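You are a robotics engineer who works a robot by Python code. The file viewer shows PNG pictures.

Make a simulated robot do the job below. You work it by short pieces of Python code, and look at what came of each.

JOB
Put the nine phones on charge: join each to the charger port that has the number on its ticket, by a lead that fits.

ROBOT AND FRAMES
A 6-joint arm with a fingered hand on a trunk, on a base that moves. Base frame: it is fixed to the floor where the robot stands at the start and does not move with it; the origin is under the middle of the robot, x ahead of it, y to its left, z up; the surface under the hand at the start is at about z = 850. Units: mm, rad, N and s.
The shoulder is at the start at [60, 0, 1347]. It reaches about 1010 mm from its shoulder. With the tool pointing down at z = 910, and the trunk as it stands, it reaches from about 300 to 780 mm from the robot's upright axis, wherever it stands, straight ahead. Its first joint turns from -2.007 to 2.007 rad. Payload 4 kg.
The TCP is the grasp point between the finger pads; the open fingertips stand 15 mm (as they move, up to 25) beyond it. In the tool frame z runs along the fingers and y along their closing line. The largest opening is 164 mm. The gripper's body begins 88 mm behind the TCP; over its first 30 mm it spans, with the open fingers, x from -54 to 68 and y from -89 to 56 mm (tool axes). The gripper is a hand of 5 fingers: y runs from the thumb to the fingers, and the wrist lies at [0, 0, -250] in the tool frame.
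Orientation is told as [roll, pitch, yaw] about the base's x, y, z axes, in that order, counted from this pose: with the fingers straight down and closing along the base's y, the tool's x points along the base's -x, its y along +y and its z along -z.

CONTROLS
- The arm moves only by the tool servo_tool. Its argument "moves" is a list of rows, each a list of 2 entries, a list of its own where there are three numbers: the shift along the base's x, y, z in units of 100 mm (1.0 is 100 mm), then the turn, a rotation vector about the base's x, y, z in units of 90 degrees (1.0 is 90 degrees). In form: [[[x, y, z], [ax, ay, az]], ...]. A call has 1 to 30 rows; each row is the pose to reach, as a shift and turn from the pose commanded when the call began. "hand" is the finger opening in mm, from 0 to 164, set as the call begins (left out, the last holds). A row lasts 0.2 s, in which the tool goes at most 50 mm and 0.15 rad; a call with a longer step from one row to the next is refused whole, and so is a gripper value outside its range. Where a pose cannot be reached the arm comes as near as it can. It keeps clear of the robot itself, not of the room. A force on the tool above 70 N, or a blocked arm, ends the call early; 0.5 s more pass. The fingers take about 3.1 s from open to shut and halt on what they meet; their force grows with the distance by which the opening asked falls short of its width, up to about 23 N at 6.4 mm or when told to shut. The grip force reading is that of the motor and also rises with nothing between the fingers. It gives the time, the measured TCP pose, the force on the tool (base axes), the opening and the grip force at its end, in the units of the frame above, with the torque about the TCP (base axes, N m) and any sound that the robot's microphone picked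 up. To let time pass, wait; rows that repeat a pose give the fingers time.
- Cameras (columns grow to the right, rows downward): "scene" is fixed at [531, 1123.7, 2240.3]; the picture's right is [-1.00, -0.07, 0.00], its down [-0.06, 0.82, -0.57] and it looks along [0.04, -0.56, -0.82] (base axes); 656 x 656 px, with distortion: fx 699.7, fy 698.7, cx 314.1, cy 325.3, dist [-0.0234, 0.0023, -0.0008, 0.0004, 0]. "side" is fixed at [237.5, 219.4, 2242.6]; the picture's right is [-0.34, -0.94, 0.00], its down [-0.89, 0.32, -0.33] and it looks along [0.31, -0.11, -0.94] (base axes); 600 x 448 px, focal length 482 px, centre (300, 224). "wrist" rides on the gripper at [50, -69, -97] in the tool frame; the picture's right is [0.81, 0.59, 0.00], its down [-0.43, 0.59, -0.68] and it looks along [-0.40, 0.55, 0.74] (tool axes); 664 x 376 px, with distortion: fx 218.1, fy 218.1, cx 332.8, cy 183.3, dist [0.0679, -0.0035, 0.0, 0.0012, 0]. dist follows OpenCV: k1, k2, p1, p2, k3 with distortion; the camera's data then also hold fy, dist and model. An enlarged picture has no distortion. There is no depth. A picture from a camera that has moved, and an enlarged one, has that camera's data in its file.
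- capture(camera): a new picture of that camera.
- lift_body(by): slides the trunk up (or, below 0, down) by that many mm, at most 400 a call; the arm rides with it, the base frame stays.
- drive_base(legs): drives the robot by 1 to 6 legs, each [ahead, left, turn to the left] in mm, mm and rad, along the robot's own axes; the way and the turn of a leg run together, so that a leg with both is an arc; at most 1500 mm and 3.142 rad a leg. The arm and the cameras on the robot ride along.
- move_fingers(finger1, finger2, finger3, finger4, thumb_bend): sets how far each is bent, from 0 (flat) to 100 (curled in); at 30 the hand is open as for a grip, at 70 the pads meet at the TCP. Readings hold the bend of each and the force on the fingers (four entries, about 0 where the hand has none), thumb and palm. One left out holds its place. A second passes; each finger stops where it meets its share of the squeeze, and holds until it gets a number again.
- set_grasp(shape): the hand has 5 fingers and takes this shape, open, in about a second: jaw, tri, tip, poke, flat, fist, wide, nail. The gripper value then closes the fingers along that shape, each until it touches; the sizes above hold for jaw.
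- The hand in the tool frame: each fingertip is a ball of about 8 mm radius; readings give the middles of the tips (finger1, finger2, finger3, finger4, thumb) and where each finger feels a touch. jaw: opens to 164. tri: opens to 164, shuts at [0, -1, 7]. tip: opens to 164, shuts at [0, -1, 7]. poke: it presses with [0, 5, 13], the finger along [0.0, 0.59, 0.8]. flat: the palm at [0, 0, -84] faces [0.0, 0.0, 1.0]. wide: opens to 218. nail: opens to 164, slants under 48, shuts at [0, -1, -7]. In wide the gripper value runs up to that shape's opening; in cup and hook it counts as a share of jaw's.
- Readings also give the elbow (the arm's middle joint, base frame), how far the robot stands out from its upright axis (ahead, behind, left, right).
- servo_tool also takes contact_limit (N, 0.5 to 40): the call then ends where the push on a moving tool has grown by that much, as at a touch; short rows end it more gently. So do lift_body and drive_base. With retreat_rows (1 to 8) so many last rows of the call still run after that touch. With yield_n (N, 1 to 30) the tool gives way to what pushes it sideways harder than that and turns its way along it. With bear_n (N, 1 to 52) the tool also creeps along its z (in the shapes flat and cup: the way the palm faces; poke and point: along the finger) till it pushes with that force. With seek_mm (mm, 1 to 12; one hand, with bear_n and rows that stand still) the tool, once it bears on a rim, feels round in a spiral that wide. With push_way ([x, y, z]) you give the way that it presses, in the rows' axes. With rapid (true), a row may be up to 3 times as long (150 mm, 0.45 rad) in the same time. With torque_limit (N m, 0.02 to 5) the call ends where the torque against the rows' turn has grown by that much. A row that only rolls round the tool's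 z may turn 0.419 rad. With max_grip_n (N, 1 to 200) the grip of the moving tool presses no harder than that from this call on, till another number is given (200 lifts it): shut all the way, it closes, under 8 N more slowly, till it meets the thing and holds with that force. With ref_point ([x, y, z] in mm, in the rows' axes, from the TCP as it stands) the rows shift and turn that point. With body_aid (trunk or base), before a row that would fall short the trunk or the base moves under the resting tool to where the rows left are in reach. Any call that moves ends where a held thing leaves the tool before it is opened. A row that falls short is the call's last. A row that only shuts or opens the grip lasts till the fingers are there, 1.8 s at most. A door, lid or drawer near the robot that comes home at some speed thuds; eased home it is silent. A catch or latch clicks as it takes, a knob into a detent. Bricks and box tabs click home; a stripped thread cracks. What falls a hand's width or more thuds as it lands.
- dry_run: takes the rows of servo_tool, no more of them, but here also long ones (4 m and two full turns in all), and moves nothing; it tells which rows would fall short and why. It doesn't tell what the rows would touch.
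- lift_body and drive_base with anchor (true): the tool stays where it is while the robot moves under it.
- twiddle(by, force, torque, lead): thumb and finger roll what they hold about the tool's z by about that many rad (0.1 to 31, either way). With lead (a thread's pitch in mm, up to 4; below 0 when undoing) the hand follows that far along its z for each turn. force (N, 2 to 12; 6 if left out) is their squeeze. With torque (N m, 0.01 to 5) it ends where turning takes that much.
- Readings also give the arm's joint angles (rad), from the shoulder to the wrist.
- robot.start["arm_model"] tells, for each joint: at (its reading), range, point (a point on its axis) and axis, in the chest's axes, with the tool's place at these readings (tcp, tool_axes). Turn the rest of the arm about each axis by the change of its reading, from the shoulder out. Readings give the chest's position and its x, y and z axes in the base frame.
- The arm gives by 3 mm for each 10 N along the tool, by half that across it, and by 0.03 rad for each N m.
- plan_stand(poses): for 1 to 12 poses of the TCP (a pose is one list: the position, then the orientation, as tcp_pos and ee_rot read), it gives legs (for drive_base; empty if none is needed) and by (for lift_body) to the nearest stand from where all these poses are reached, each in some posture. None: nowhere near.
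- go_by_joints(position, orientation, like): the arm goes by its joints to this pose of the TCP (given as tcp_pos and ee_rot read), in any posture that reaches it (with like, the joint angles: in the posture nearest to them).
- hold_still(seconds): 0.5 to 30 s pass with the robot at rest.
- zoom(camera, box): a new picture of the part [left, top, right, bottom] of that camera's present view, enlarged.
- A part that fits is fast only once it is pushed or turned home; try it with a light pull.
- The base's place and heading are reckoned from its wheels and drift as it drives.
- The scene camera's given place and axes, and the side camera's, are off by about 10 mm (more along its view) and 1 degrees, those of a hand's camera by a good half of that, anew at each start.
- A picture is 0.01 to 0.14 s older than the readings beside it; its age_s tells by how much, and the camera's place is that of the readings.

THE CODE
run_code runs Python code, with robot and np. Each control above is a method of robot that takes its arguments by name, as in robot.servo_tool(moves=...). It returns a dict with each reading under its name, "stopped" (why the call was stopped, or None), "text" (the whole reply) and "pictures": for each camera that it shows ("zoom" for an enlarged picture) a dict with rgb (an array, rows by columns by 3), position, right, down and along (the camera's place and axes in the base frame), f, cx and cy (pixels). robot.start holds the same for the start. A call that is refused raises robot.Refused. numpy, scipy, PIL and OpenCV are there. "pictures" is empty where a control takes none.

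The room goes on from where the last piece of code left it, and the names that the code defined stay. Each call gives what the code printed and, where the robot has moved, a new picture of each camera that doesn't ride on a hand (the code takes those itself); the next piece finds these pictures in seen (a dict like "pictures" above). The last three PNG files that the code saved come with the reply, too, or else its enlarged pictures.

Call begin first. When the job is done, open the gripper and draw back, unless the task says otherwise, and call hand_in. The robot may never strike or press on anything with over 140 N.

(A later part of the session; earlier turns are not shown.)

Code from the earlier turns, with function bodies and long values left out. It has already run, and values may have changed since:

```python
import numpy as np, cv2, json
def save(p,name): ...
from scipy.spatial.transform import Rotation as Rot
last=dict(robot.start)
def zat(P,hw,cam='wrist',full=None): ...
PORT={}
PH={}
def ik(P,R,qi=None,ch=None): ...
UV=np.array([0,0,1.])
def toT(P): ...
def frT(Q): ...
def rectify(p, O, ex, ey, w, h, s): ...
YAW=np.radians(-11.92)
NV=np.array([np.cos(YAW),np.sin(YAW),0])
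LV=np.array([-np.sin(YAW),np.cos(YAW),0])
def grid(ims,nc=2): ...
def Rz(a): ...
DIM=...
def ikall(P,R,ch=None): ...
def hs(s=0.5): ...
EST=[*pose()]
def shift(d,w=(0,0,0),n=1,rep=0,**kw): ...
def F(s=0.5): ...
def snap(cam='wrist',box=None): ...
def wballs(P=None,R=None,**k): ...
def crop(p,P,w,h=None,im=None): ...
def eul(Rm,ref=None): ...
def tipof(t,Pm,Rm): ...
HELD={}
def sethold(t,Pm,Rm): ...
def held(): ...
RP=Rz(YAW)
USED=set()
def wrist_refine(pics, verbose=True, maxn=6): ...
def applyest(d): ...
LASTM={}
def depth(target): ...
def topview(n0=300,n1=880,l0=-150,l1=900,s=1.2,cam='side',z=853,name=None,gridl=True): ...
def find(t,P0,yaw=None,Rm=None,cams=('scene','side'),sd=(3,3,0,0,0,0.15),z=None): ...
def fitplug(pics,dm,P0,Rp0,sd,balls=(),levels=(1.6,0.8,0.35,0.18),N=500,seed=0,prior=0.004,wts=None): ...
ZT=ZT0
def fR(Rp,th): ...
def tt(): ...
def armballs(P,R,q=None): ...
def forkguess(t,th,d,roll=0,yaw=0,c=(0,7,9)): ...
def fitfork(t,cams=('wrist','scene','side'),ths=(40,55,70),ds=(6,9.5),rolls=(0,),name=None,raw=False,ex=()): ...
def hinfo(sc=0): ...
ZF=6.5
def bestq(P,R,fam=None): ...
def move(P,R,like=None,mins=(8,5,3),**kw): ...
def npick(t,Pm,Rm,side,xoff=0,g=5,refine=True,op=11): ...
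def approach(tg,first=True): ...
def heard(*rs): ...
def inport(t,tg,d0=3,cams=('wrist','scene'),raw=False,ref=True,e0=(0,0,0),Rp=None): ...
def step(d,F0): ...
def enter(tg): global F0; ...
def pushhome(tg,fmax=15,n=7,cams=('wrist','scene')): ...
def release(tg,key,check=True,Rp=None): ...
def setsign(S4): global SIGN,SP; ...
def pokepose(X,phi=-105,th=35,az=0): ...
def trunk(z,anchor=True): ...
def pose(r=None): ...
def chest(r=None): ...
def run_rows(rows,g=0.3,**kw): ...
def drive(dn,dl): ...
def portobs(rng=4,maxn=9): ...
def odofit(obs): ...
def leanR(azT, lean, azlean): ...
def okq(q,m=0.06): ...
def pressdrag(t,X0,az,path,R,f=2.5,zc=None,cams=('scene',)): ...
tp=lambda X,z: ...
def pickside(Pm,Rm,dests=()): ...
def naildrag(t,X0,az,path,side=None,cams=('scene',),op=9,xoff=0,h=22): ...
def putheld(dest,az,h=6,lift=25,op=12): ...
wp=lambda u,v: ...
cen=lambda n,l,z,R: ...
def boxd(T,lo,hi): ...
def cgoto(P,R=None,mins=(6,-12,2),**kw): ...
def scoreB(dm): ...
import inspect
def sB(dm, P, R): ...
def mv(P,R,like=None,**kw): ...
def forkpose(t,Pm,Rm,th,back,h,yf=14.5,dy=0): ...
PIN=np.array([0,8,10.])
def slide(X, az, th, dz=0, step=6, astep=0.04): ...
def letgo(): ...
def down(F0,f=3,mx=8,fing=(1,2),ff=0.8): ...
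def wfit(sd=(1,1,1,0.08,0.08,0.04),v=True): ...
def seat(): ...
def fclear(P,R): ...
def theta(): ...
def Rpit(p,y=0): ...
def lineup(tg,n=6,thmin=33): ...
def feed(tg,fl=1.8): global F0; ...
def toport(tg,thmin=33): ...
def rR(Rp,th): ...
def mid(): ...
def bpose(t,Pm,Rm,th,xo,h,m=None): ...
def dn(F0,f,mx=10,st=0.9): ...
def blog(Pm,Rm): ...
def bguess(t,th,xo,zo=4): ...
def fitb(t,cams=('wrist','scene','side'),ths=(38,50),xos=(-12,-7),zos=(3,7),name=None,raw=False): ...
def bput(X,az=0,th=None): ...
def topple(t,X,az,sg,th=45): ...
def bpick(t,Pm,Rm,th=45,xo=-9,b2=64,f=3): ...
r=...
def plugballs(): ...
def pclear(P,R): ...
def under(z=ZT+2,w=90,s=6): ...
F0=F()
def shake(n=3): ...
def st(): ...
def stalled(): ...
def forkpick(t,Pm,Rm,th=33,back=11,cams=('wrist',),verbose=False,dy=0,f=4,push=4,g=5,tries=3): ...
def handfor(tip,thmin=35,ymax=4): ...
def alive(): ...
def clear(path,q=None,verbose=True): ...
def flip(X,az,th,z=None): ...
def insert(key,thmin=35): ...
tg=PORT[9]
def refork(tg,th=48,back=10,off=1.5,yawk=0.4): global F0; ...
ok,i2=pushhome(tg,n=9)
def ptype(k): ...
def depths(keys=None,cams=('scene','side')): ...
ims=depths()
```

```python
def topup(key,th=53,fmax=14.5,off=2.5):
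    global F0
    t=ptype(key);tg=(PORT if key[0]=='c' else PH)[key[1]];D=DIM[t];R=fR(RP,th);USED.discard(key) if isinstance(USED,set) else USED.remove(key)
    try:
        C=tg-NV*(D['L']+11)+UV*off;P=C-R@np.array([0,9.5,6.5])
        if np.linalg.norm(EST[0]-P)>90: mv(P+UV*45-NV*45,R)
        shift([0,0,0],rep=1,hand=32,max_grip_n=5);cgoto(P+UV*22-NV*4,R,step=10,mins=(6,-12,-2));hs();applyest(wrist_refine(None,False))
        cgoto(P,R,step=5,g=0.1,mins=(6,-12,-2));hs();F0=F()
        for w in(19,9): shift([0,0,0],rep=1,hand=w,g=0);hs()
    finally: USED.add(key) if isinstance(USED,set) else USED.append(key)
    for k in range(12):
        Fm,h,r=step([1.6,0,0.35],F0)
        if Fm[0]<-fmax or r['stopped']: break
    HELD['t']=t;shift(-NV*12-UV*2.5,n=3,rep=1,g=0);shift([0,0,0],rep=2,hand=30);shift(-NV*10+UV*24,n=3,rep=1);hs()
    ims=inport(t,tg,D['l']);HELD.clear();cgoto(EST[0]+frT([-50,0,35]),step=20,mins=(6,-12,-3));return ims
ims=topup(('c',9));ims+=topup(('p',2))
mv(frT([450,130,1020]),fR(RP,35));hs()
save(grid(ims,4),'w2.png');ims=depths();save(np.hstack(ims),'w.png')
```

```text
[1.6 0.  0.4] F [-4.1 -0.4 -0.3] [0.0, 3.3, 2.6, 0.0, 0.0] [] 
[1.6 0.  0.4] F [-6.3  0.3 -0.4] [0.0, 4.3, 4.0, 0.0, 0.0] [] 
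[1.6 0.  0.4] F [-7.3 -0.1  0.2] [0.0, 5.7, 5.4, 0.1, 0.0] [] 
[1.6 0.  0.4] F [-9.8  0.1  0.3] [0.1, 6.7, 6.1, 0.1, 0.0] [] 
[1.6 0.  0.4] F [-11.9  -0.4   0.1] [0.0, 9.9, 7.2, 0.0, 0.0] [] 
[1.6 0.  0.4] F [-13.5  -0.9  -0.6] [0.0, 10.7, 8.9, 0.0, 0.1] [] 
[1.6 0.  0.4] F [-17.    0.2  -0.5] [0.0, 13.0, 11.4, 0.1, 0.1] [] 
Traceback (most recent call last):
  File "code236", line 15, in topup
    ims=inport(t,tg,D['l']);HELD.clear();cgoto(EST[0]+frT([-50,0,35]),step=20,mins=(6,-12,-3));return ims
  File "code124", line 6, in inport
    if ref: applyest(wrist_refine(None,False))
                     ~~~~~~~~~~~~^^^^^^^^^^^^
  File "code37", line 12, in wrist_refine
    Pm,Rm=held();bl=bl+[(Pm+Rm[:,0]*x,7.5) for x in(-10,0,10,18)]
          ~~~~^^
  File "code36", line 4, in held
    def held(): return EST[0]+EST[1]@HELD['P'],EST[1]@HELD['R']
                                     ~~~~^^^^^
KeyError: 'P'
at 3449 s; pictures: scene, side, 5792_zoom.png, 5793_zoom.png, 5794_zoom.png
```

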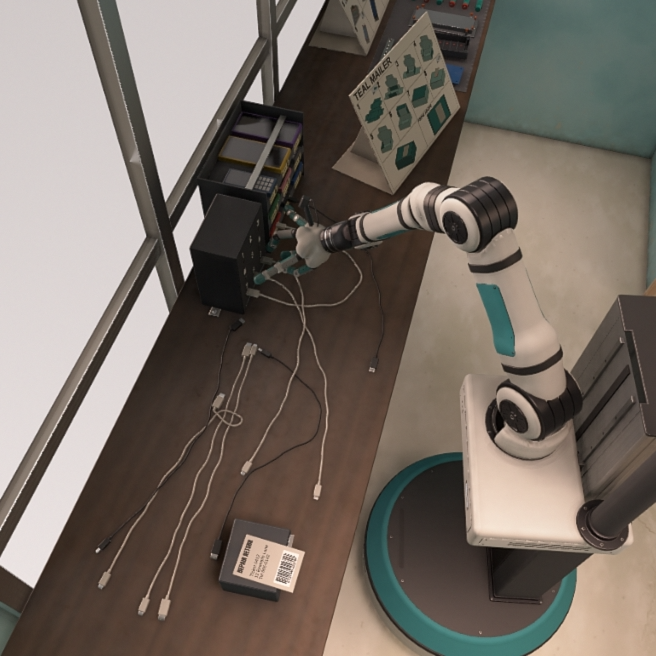

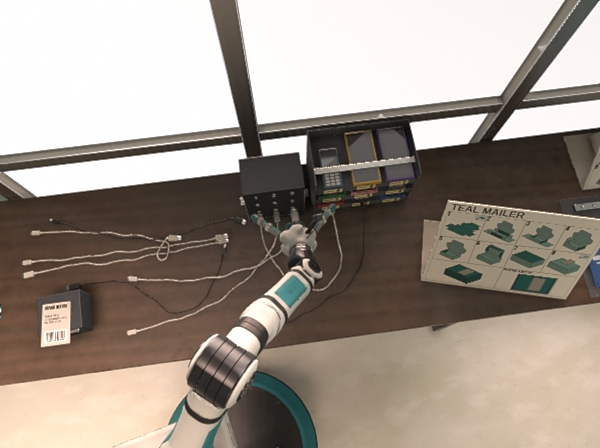

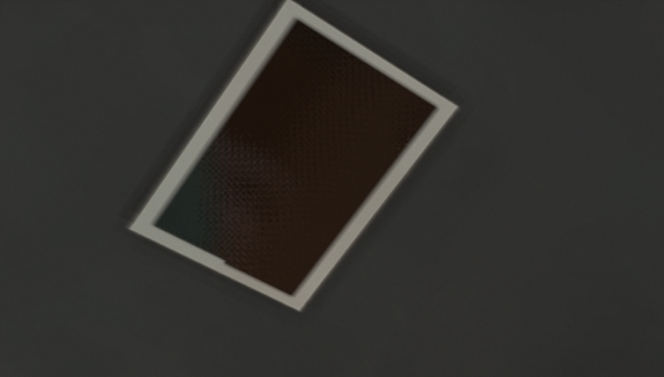

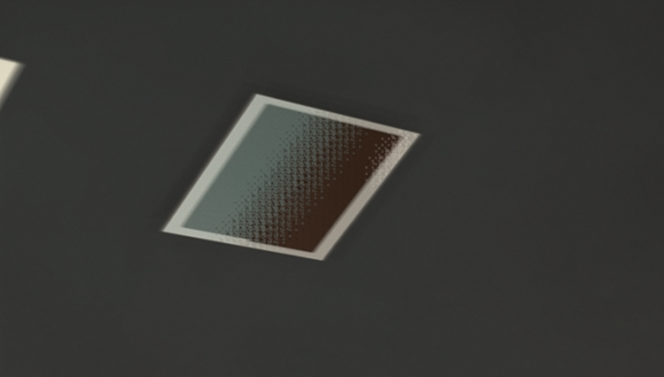

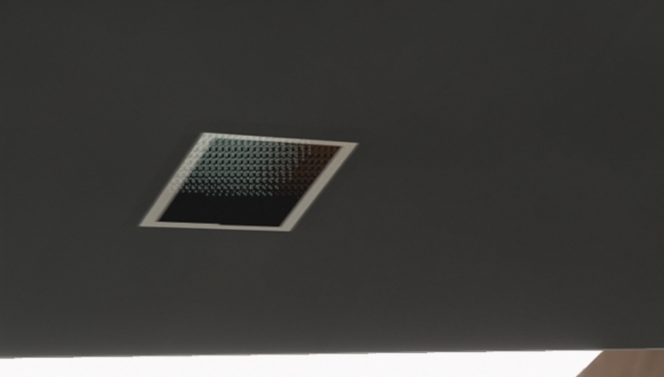

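```python
exec(inspect.getsource(topup).replace("HELD['t']=t;shift(-NV*12","HELD.clear();shift(-NV*12")) if False else None
def topup(key,th=53,fmax=13.5,off=2.5):
    global F0
    t=ptype(key);tg=(PORT if key[0]=='c' else PH)[key[1]];D=DIM[t];R=fR(RP,th);HELD.clear();USED.discard(key) if isinstance(USED,set) else USED.remove(key)
    try:
        C=tg-NV*(D['L']+11)+UV*off;P=C-R@np.array([0,9.5,6.5])
        if np.linalg.norm(EST[0]-P)>90: mv(P+UV*45-NV*45,R)
        shift([0,0,0],rep=1,hand=32,max_grip_n=5);cgoto(P+UV*22-NV*4,R,step=10,mins=(6,-12,-2));hs();applyest(wrist_refine(None,False))
        cgoto(P,R,step=5,g=0.1,mins=(6,-12,-2));hs();F0=F()
        for w in(19,9): shift([0,0,0],rep=1,hand=w,g=0);hs()
    finally: USED.add(key) if isinstance(USED,set) else USED.append(key)
    for k in range(12):
        Fm,h,r=step([1.6,0,0.35],F0)
        if Fm[0]<-fmax or r['stopped']: break
    shift(-NV*12-UV*2.5,n=3,rep=1,g=0);shift([0,0,0],rep=2,hand=30);shift(-NV*10+UV*24,n=3,rep=1);hs()
    ims=inport(t,tg,D['l']);HELD.clear();cgoto(EST[0]+frT([-50,0,35]),step=20,mins=(6,-12,-3));return ims
HELD.clear();ims=inport('A',PORT[9],9);HELD.clear();cgoto(EST[0]+frT([-50,0,35]),step=20,mins=(6,-12,-3))
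ims+=topup(('p',2))
mv(frT([450,230,1020]),fR(RP,35));hs()
save(grid(ims,4),'w2.png');ims=depths();save(np.hstack(ims),'w.png')
```

```text
in port: tip [ 9.1 -0.1 -0.3] rpy [ 1.   3.2 -1.3] 0.52 rear [-0.8 18.  37.6]
[1.6 0.  0.4] F [-4.4  0.4 -0.7] [0.0, 1.7, 1.4, 0.0, 0.1] [] 
[1.6 0.  0.4] F [-5.4  0.4 -0.6] [0.0, 1.7, 2.1, 0.0, 0.1] [] 
[1.6 0.  0.4] F [-5.7  0.3 -0.6] [0.0, 3.2, 2.6, 0.1, 0.0] [] 
[1.6 0.  0.4] F [-6.7 -0.2 -0.1] [0.0, 4.2, 2.6, 0.1, 0.0] [] 
[1.6 0.  0.4] F [-7.  -0.1 -0.5] [0.0, 4.6, 4.6, 0.0, 0.1] [] 
[1.6 0.  0.4] F [-9.5 -0.1 -0.3] [0.0, 5.4, 5.2, 0.0, 0.0] [] 
[1.6 0.  0.4] F [-11.4   0.7  -0.3] [0.0, 6.2, 6.7, 0.1, 0.0] [] 
[1.6 0.  0.4] F [-13.4   0.6   0.3] [0.0, 6.6, 7.6, 0.4, 0.0] [] 
[1.6 0.  0.4] F [-15.8   0.4  -0.4] [0.3, 7.2, 8.3, 0.9, 0.1] [] 
  in port: tip [ 9.1  0.2 -0.2] rpy [ 1.5  1.7 -0.1] 0.39 rear [-0.1 18.1 35.3]
('c', 7) tip [ 9.4 -0.1  0.1] of 9.2 [ 0.2 -1.5  0.1] 0.55
('c', 8) tip [ 9.3 -0.1  0.2] of 9.2 [-0.2 -1.2 -0.4] 0.54
('c', 9) tip [ 9.1 -0.1 -0. ] of 9.2 [ 0.5  1.9 -0.7] 0.52
('p', 2) tip [ 9.6  0.1 -0.4] of 9 [4.4 1.1 0.5] 0.3
('p', 7) tip [ 6.9 -0.3 -0.2] of 7 [-1.8 -0.6  0.9] 0.46
at 3481 s; pictures: scene, side, w2.png, w.png
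```

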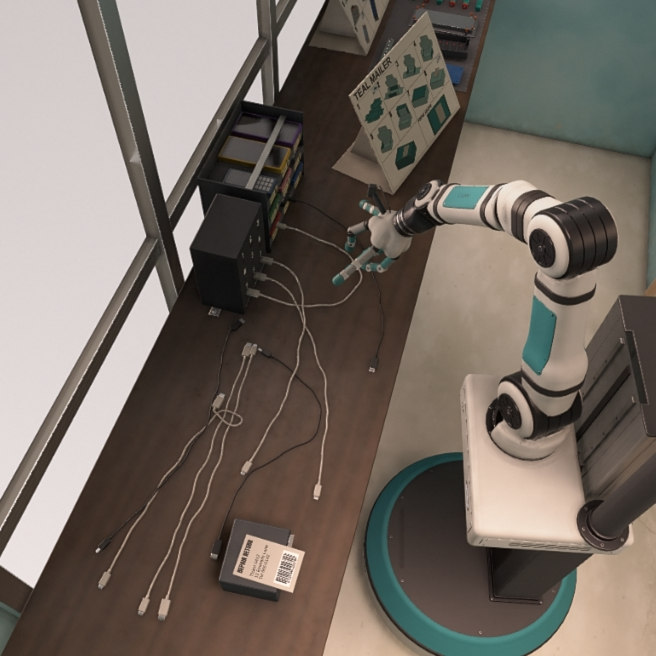

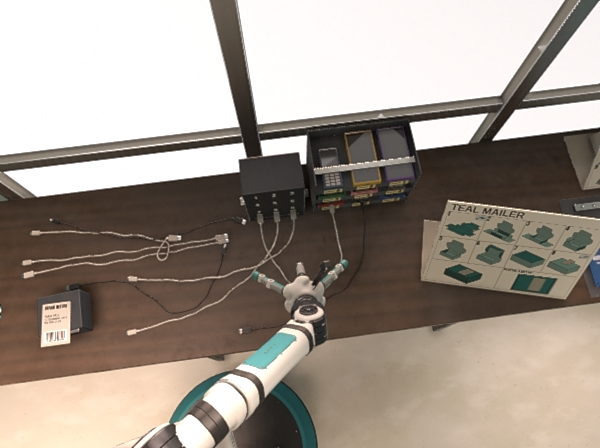

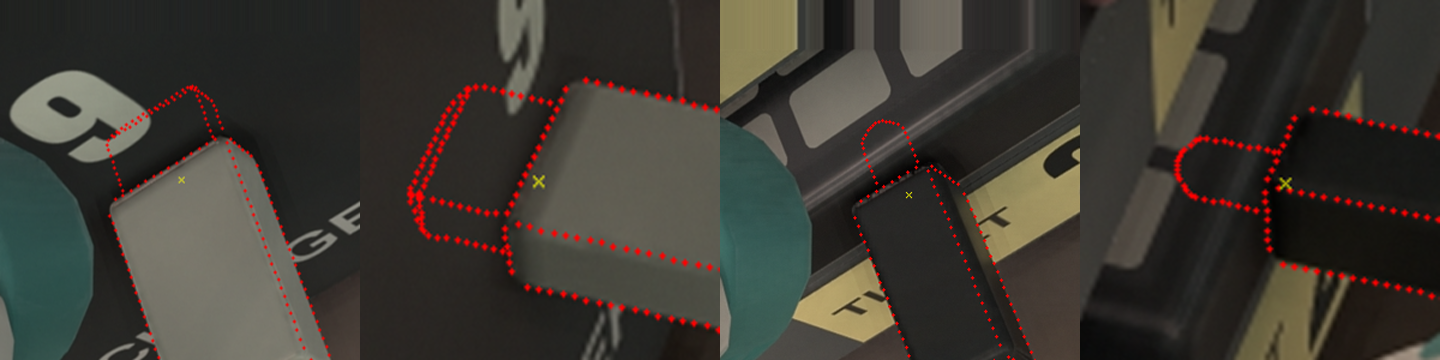

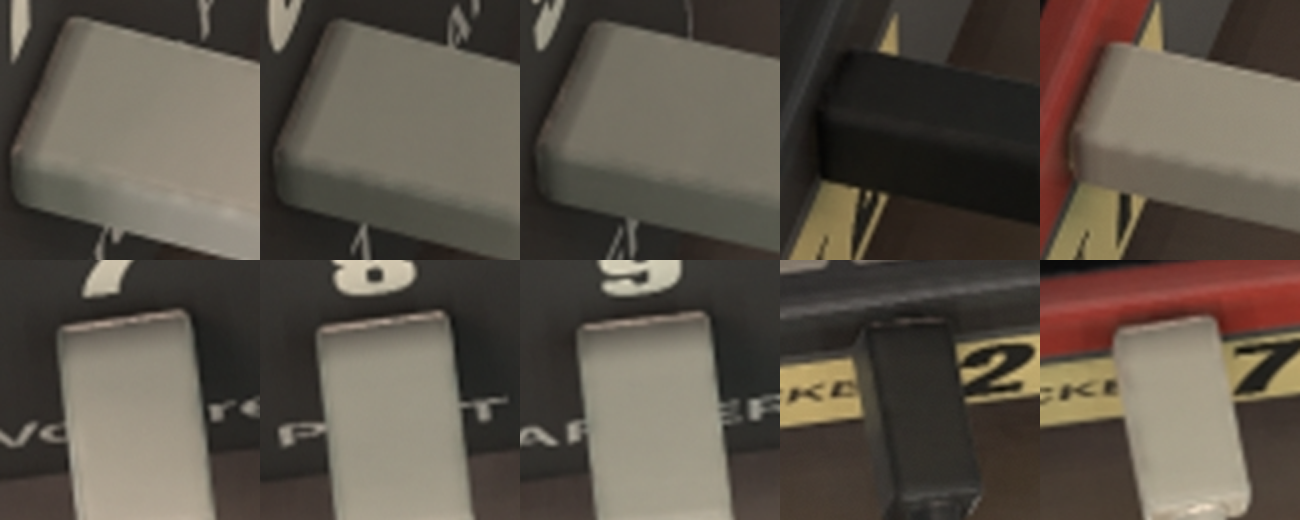

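```python
def insert(key,thmin=38):
    tg=(PORT if key[0]=='c' else PH)[key[1]];t=HELD['t']
    R=fR(RP,44);cgoto(tg-75*NV+5*UV-R@PIN,R,step=10,astep=0.04);hs();st()
    applyest(wrist_refine(None,False));ims=fitfork(t,cams=('wrist','scene','side'),ths=(34,46,58),ds=(9,));seat()
    if not stalled() or max(last['finger forces'][1:3])<0.15: return False,ims
    ok,ims=toport(tg,thmin);print('entered',ok);st()
    if not ok: return False,ims
    ok,i2=finish(key);return ok,ims[-2:]+i2
def finish(key):
    tg=(PORT if key[0]=='c' else PH)[key[1]];t=HELD['t']
    ok,ims=pushhome(tg,n=10);print('home',ok)
    if ok:
        for k in range(4):
            Fm,h,r=step([1.4,0,0.3],F0)
            if Fm[0]+last['finger forces'][0]+last['finger forces'][3]<-12.5 or Fm[0]<-17 or max(last['finger forces'][1:3])<1: break
        shift(-NV*1.0,rep=0,g=0);ims+=release(tg,key);cgoto(EST[0]+frT([-50,0,35]),step=20,mins=(6,-12,-3));hs()
    return ok,ims
Pm,Rm,ims=find('A',frT([702,390,854]),yaw=YAW-2.05,cams=('scene','side'),sd=(4,4,0,0,0,0.15))
az=eul(Rm)[2]
for dy in(0,10,20,30):
    P,R=forkpose('A',Pm,Rm,33,5,8,dy=dy);print(dy,np.round(clear([(P,R)],verbose=False)),[q.round(2).tolist() for q in ikall(P,R)])
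save(grid(ims,2),'w.png');topview(560,830,300,1060,s=1.6,cam='side',name='w2.png')
```

```text
find A [701.32 392.87 854.  ] [   0.     0.  -116.4] 0.41
0 [331.  -4. -10.] [[0.25, 1.18, 0.0, 0.85, -0.53, 1.4, -0.97], [0.25, 1.18, 0.0, 0.85, 2.61, -1.4, 2.17]]
10 [330.  -4. -10.] [[0.24, 1.1, 0.0, 1.01, -0.59, 1.26, -1.06], [0.24, 1.1, 0.0, 1.01, 2.56, -1.26, 2.08]]
20 [328.  -4.  -2.] [[0.24, 1.03, 0.0, 1.14, -0.65, 1.13, -1.14], [0.24, 1.03, 0.0, 1.14, 2.5, -1.13, 2.0]]
30 [319.  -4.   8.] [[0.23, 0.96, 0.0, 1.27, -0.71, 0.99, -1.23], [0.23, 0.96, 0.0, 1.27, 2.43, -0.99, 1.92]]
at 3481 s; pictures: w.png, w2.png
```

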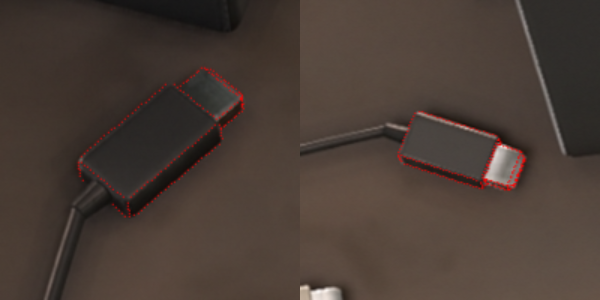

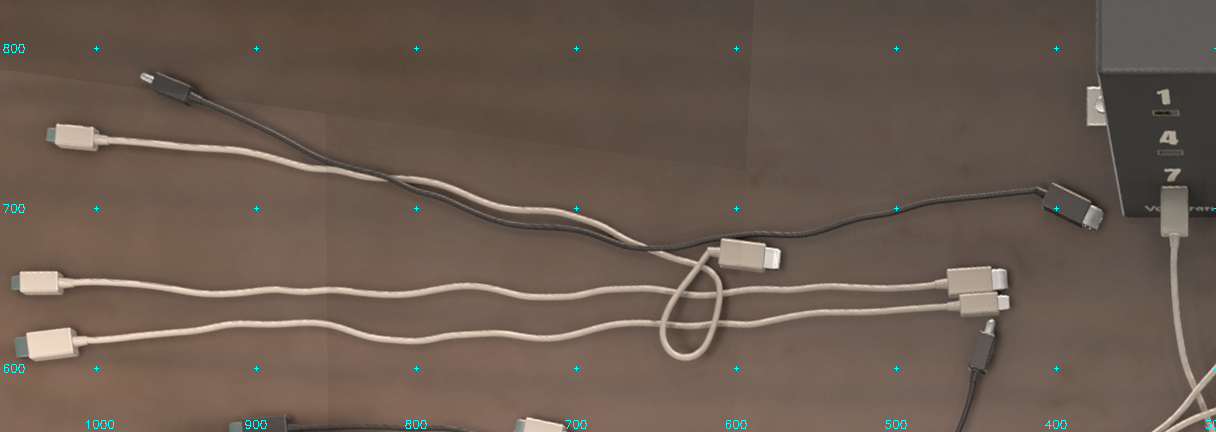

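```python
import inspect, time
a=topview(300,900,250,1150,s=1.3,cam='side',name='top.png')
b=topview(300,900,250,1150,s=1.3,cam='scene',name='top2.png')
```

```text
at 3481 s; pictures: top.png, top2.png
```

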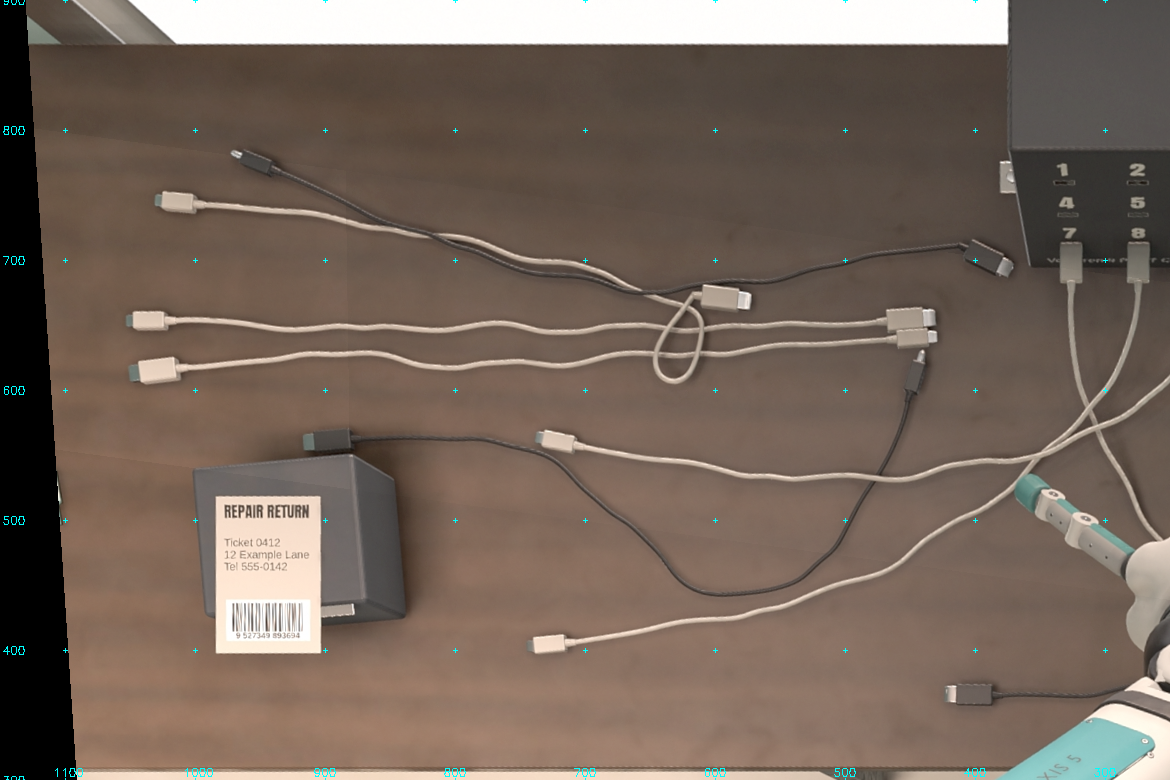

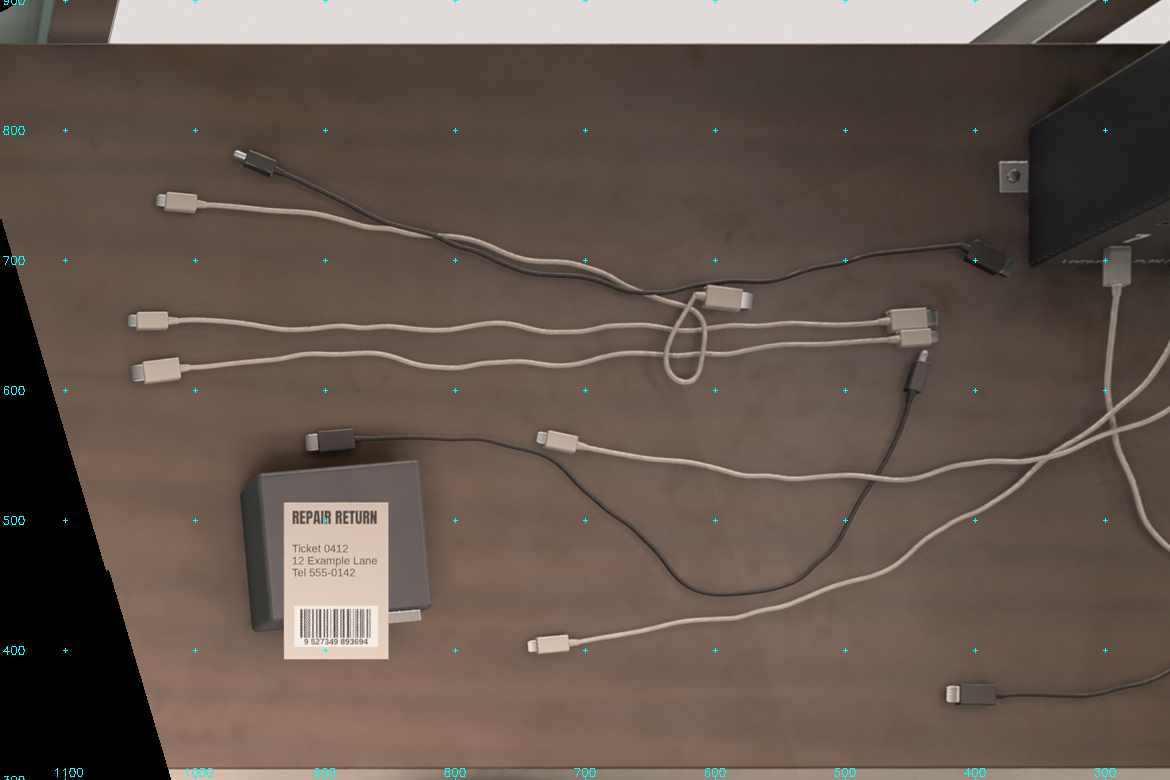

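```python
print(toT(Pm),eul(Rm))
P,R=forkpose('A',Pm,Rm,33,10,70,dy=30)
print([q.round(2) for q in ikall(P,R)], np.round(last['joint angles'],2))
clear([(P,R)])
save(np.zeros((8,8,3),np.uint8),'x.png')
```

```text
[701.32 392.87 854.  ] [   0.      0.   -116.37]
[array([ 0.23,  0.87,  0.  ,  1.26, -0.67,  1.07, -1.29]), array([ 0.23,  0.87,  0.  ,  1.26,  2.47, -1.07,  1.85])] [ 1.11  0.14  0.    2.18 -2.24 -0.6  -1.6 ]
clear sign/table/faces [347.  58.  13.] q [ 0.23  0.87  0.    1.26 -0.67  1.07 -1.29]
at 3481 s; pictures: x.png
```

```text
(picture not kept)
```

```python
P,R=forkpose('A',Pm,Rm,33,10,70,dy=30)
r=mv(P,R);print(r['stopped'],np.round(last['joint angles'],2))
Pm,Rm=forkpick('A',Pm,Rm,dy=30,push=3)
print(stalled())
ims=fitfork('A',cams=('wrist','scene','side'),ths=(30,40),ds=(9,));seat()
save(grid(LASTM['pick']+ims) if True else None,'a.png')
```

```text
clear [212.  58. -19.] [ 0.23  0.87  0.    1.26 -0.67  1.07 -1.29]
Traceback (most recent call last):
  File "code242", line 2, in <module>
    r=mv(P,R);print(r['stopped'],np.round(last['joint angles'],2))
  File "code180", line 4, in mv
    r=move(P,R,like=q,**kw)
  File "code120", line 10, in move
    if any(a<b for a,b in zip(m,mins)): print('clear',np.round(m),np.round(q,2));raise RuntimeError('too close')
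                                                                                 ^^^^^^^^^^^^^^^^^^^^^^^^^^^^^^^
RuntimeError: too close
at 3481 s; pictures: none, as the robot has not moved
```

```python
P,R=forkpose('A',Pm,Rm,33,10,70,dy=30)
q=min(ikall(P,R),key=lambda q:abs(q[4]+0.67))
Pw=P+frT([-130,130,50])
qw,e=ik(Pw,R,q);print(qw.round(2),e)
r=mv(Pw,R,like=qw);print(r['stopped'],np.round(last['joint angles'],2))
cgoto(P+frT([0,50,10]),R,step=20);cgoto(P,R,step=15)
Pm,Rm=forkpick('A',Pm,Rm,dy=30,push=3)
print(stalled())
ims=fitfork('A',cams=('wrist','scene','side'),ths=(30,40),ds=(9,));seat()
save(grid(LASTM['pick']+ims),'a.png')
```

```text
[-0.01  0.5   0.    1.75 -0.65  1.1  -1.03] 2.6991588858885193e-13
None [-0.01  0.49  0.    1.77 -0.66  1.09 -1.03]
find A [699.97 391.95 854.  ] [   0.     0.  -116.3] 0.4
b [69.0, 69.0, 68.0] f [3.3, 3.2, 0.1] tips [[-14.4, -3.4, 2.4], [-21.7, 7.8, 2.7], [-4.3, 10.7, 14.2]] touch [[-15.0, 2.5, -4.3], [-16.0, 6.0, -4.1], None] F [ 0.6 -0.6  6.5]
    [0.0, 69.0, 69.0, 0.0, 68.0] [[7.0, 8.8, 7.6], [-6.3, 9.3, 6.9]] [-0.2, -10.9, 6.3] [3.3, 3.2] 0.1 6.3
find A [704.08 390.38 854.  ] [   0.     0.  -122.4] 0.2
b [69.0, 68.0, 69.0] f [0.0, 0.0, 0.0] tips [[-14.8, -1.3, 5.2], [-22.4, 10.0, 4.5], [-3.5, 12.4, 14.8]] touch [None, None, None] F [ 0.6 -1.   6.7]
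    [0.0, 69.0, 68.0, 0.0, 69.0] [[5.8, 7.9, 6.2], [-7.8, 9.1, 6.3]] [-0.4, -11.3, 6.5] [0.0, 0.0] 0.2 5.6
clear [345.   4.   1.]
Traceback (most recent call last):
  File "code243", line 7, in <module>
    Pm,Rm=forkpick('A',Pm,Rm,dy=30,push=3)
          ~~~~~~~~^^^^^^^^^^^^^^^^^^^^^^^^
  File "code226", line 6, in forkpick
    P,R=forkpose(t,Pm,Rm,th,back,24,dy=dy);cgoto(P,R,step=20);hs()
                                           ~~~~~^^^^^^^^^^^^^
  File "code154", line 14, in cgoto
    if any(a<b for a,b in zip(m,mins)): print('clear',np.round(m));raise RuntimeError('too close')
                                                                   ^^^^^^^^^^^^^^^^^^^^^^^^^^^^^^^
RuntimeError: too close
at 3538 s; pictures: scene, side, 5939_zoom.png, 5976_zoom.png
```

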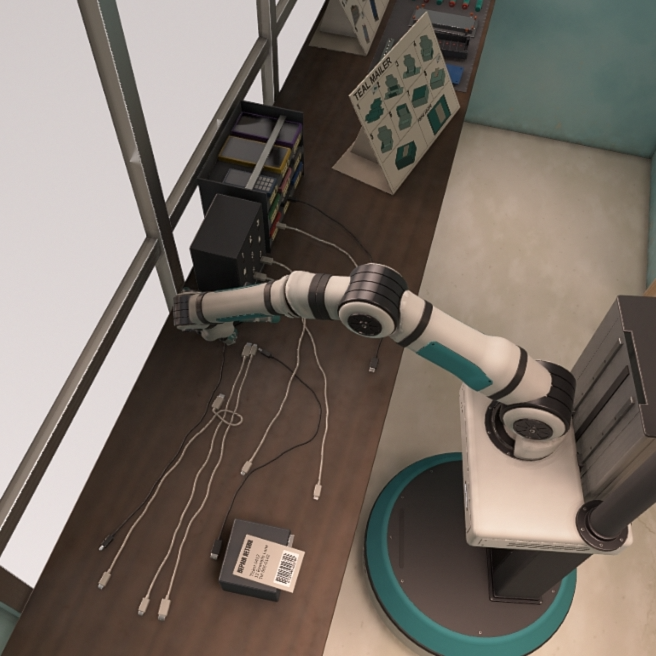

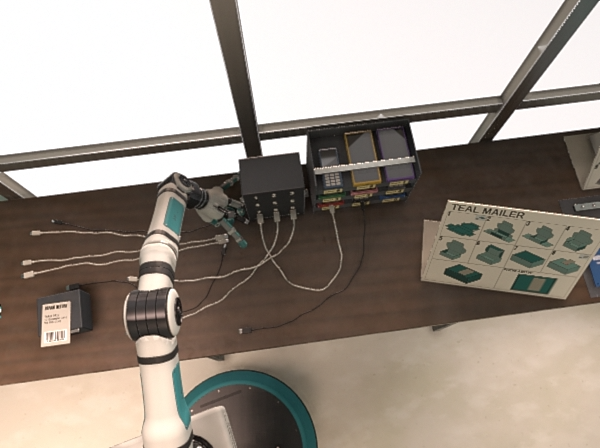

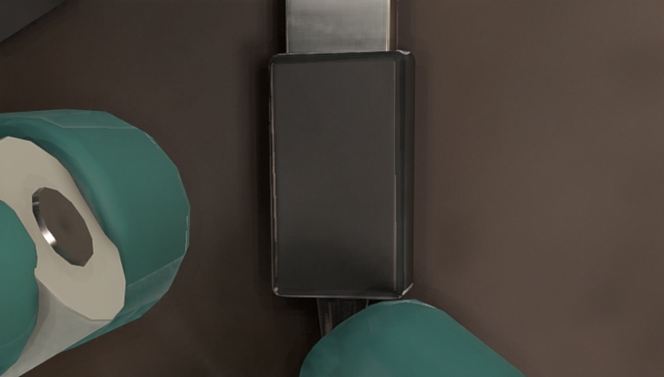

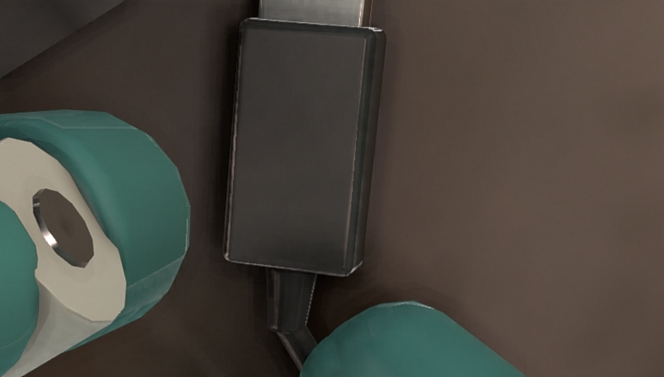

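```python
Pm,Rm,ims=find('A',frT([706,389,854]),yaw=YAW+np.radians(-125),cams=('wrist',),sd=(4,4,0,0,0,0.2))
cgoto(EST[0]+frT([0,60,12]),step=15,mins=(6,-12,-2));hs()
f=snap('wrist')
im,ok=rectify(zat(frT([705,420,852]),130,'wrist'),frT([700,430,852]),-LV,-NV,160,120,5)
for n in range(650,761,10):
    for l in range(350,511,10): cv2.drawMarker(im,(int((510-l)*5),int((760-n)*5)),(0,255,255),cv2.MARKER_CROSS,3 if (n%50 or l%50) else 9,1)
save((255*(im/255.)**0.7).astype(np.uint8),'a.png');print(toT(EST[0]))
```

```text
find A [706.82 386.64 854.  ] [   0.    0. -128.] 0.17
[715.16 459.75 891.75]
at 3540 s; pictures: scene, side, a.png
```

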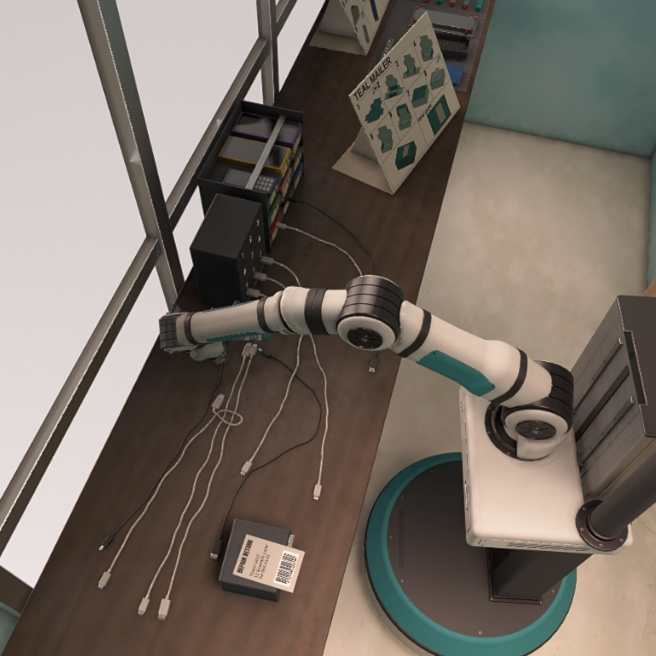

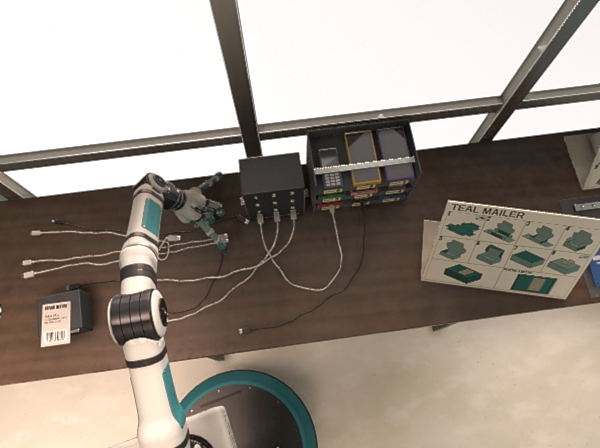

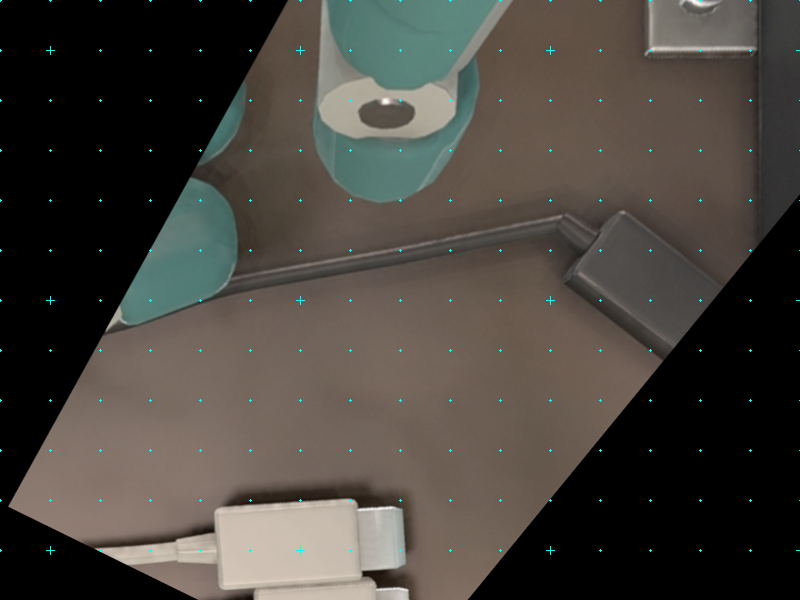

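```python
def corddrag(X,az,dests,th=40,f=3,lift=True):
    R=fR(RP@Rz(np.radians(az)),th);C=frT([X[0],X[1],ZT+24]);P=C-R@[0,14.5,ZF]
    shift([0,0,0],rep=0,hand=19,max_grip_n=5)
    if np.linalg.norm(EST[0]-P)>100 or Rot.from_matrix(EST[1]@R.T).magnitude()>0.5: mv(P+[0,0,45],R)
    cgoto(P,R,step=15);cgoto(P-[0,0,13],R,step=8,g=0.2);hs();F0=F()
    down(F0,f=1.5,mx=10,ff=0.5)
    for w in (15,11,6):
        shift([0,0,-0.8],rep=1,hand=w,g=0.1,max_grip_n=5);hs();down(F0,f,4,ff=99)
    st();c=np.array(X,float)
    for D in dests:
        d=np.array(D,float)-c;n=int(np.linalg.norm(d)/6)+1;shift(frT([d[0],d[1],0]),n=n,rep=1);c=np.array(D,float);hs();st()
    if lift: shift([0,0,0],rep=2,hand=19);shift([0,0,16],n=2,rep=1);hs()
corddrag((709.5,432),-80,[(722,490)])
cgoto(EST[0]+frT([0,15,10]),step=15);hs()
def wtop(X,w=160,h=120,s=5,name='a.png',cam='wrist',z=852):
    im,ok=rectify(zat(frT([X[0],X[1],z]),130 if cam=='wrist' else 60,cam),frT([X[0],X[1],z]),-LV,-NV,w,h,s);im=(255*(im/255.)**0.7).astype(np.uint8)
    for n in range(int(X[0]-h/2)//10*10,int(X[0]+h/2)+1,10):
        for l in range(int(X[1]-w/2)//10*10,int(X[1]+w/2)+1,10):
            p=(int((X[1]+w/2-l)*s),int((X[0]+h/2-n)*s));big=not(n%50 or l%50);cv2.drawMarker(im,p,(0,255,255),cv2.MARKER_CROSS,9 if big else 3,1)
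            if big: cv2.putText(im,'%d,%d'%(n,l),(p[0]+4,p[1]-4),0,0.38,(0,255,255),1)
    if name: save(im,name)
    return im
wtop((710,460));topview(550,850,330,760,s=2,name='b.png');
```

```text
[0.0, 69.0, 69.0, 0.0, 69.0] [[6.4, 8.8, 6.7], [-5.5, 9.8, 6.0]] [-0.2, -10.9, 6.7] [2.9, 2.3] 0.0 6.2
    [0.0, 68.0, 68.0, 0.0, 69.0] [[6.9, 9.0, 6.7], [-7.4, 9.0, 7.3]] [-0.2, -10.9, 6.7] [2.3, 1.8] 0.1 5.9
at 3564 s; pictures: scene, side, a.png, b.png
```

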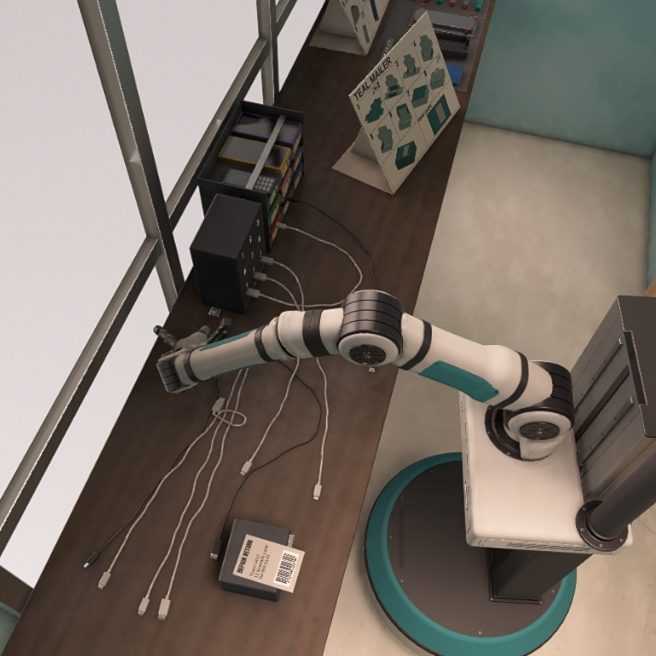

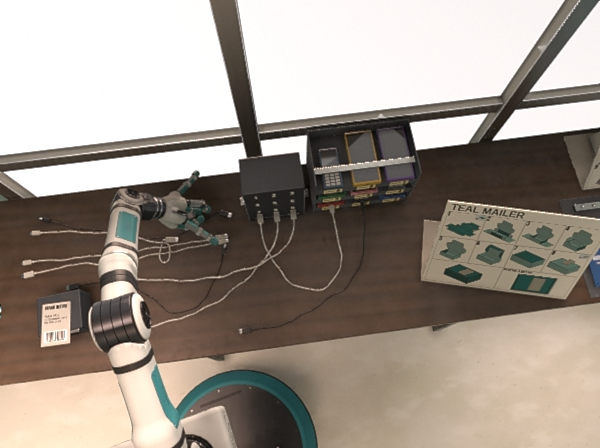

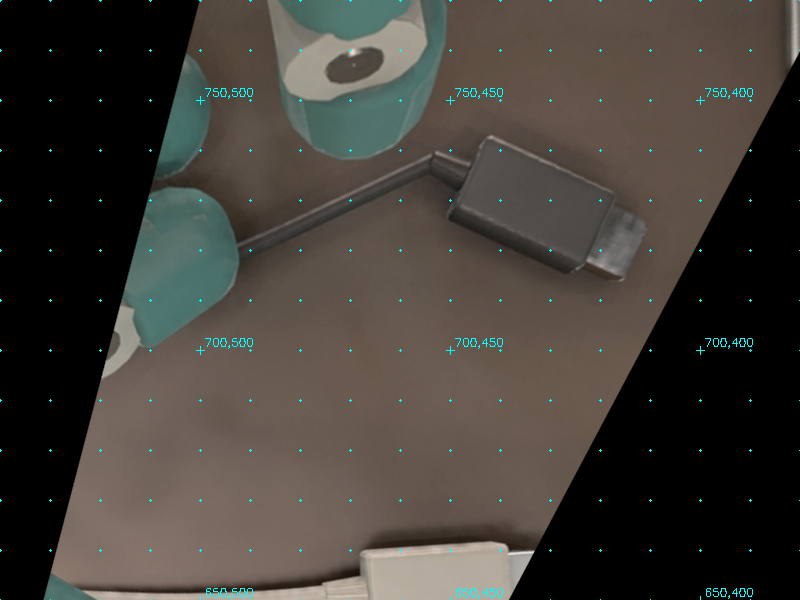

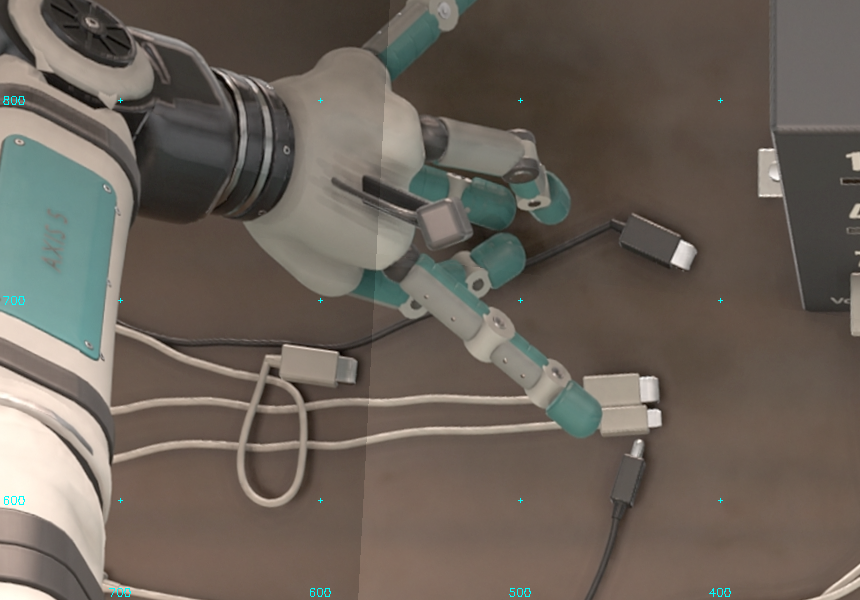

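```python
corddrag((731.5,469),-68,[(713,494)])
cgoto(EST[0]+frT([0,15,10]),step=15);hs()
wtop((715,470));topview(550,850,330,760,s=2,name='b.png');
```

```text
[0.0, 69.0, 69.0, 0.0, 68.0] [[6.9, 8.4, 5.8], [-6.1, 8.2, 6.6]] [-0.1, -11.0, 6.4] [2.6, 1.8] 0.0 6.4
    [0.0, 69.0, 69.0, 0.0, 68.0] [[6.1, 8.9, 5.6], [-6.1, 8.2, 6.6]] [-0.1, -11.0, 6.4] [2.5, 3.2] 0.0 6.4
at 3588 s; pictures: scene, side, a.png, b.png
```

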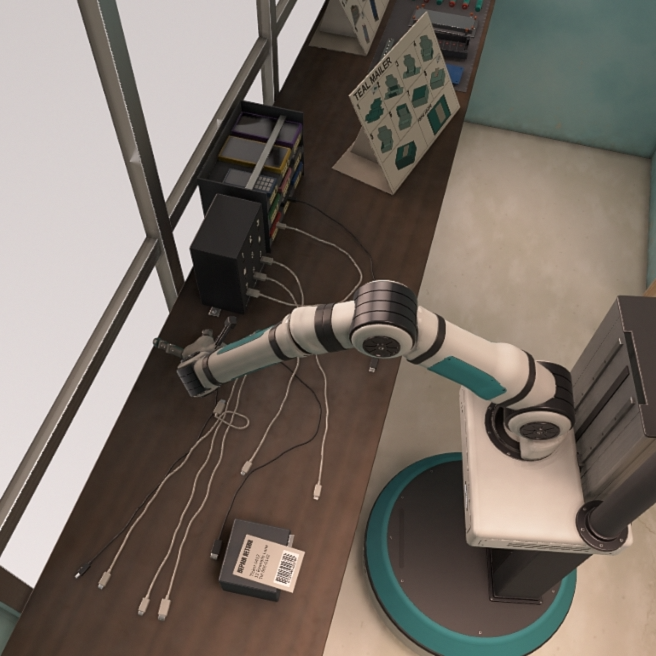

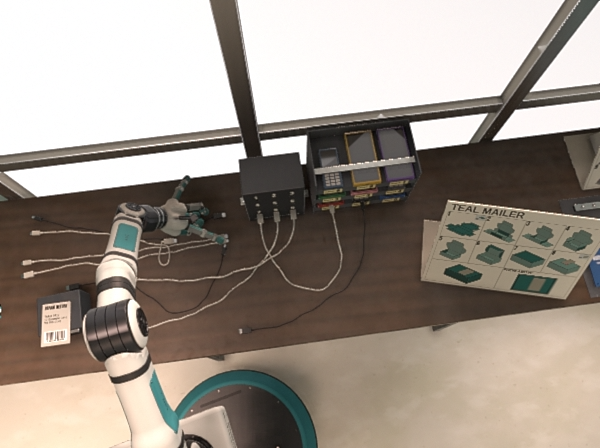

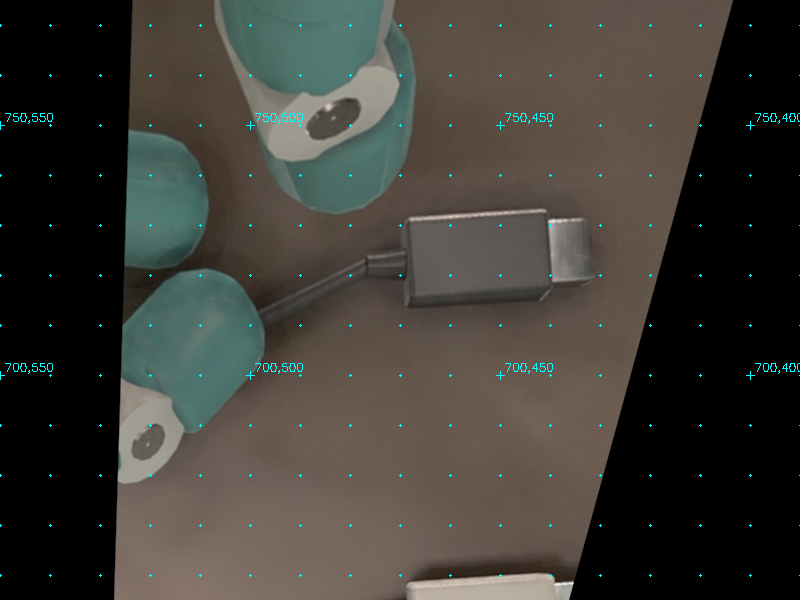

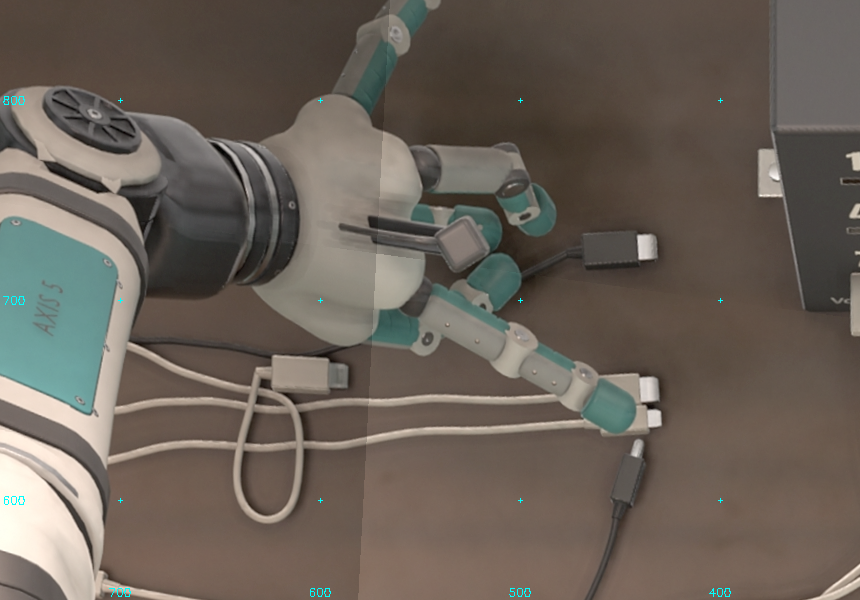

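```python
Pm,Rm,ims=find('A',frT([723.5,454,854]),yaw=YAW+np.radians(-87),cams=('wrist',),sd=(3,3,0,0,0,0.1))
Pm,Rm=forkpick('A',Pm,Rm,dy=5,back=10)
print(stalled())
if stalled(): shift([0,0,14],n=3,rep=1);hs();st()
ims=fitfork('A',cams=('wrist','scene','side'),ths=(30,40),ds=(9,));seat()
save(grid(LASTM['pick']+ims),'a.png')
```

```text
find A [722.16 455.55 854.  ] [  0.    0.  -86.5] 0.41
find A [723.34 455.07 854.  ] [  0.    0.  -86.2] 0.45
b [70.0, 70.0, 68.0] f [0.8, 1.1, 0.0] tips [[-13.2, -7.8, 5.4], [-14.1, 7.3, 5.7], [-3.6, 0.4, 15.3]] touch [[-11.4, -1.2, 3.5], [-10.7, 2.4, 2.9], None] F [-0.1 -0.1  0.1]
    [17.0, 70.0, 70.0, 23.0, 68.0] [[7.9, 7.2, 5.4], [-7.2, 6.8, 5.4]] [0.5, -6.8, 2.8] [0.8, 1.1] 4.2 9.3
True
    [23.0, 70.0, 70.0, 23.0, 68.0] [[6.9, 6.7, 4.6], [-7.2, 6.8, 5.4]] [0.5, -6.8, 2.8] [0.6, 0.7] 5.3 9.2
[0.32, 0.23]
held [-0.8 -8.2 25.6] rear [ 0.   1.  15.2] theta 48.4 rel rpy [-0.2  0.   3.5] world [  0.8  15.2 -77.8] 0.33
   fingers behind face 11.4, above axis 2.5, side -0.8 [0.6, 0.7]
at 3610 s; pictures: scene, side, a.png
```

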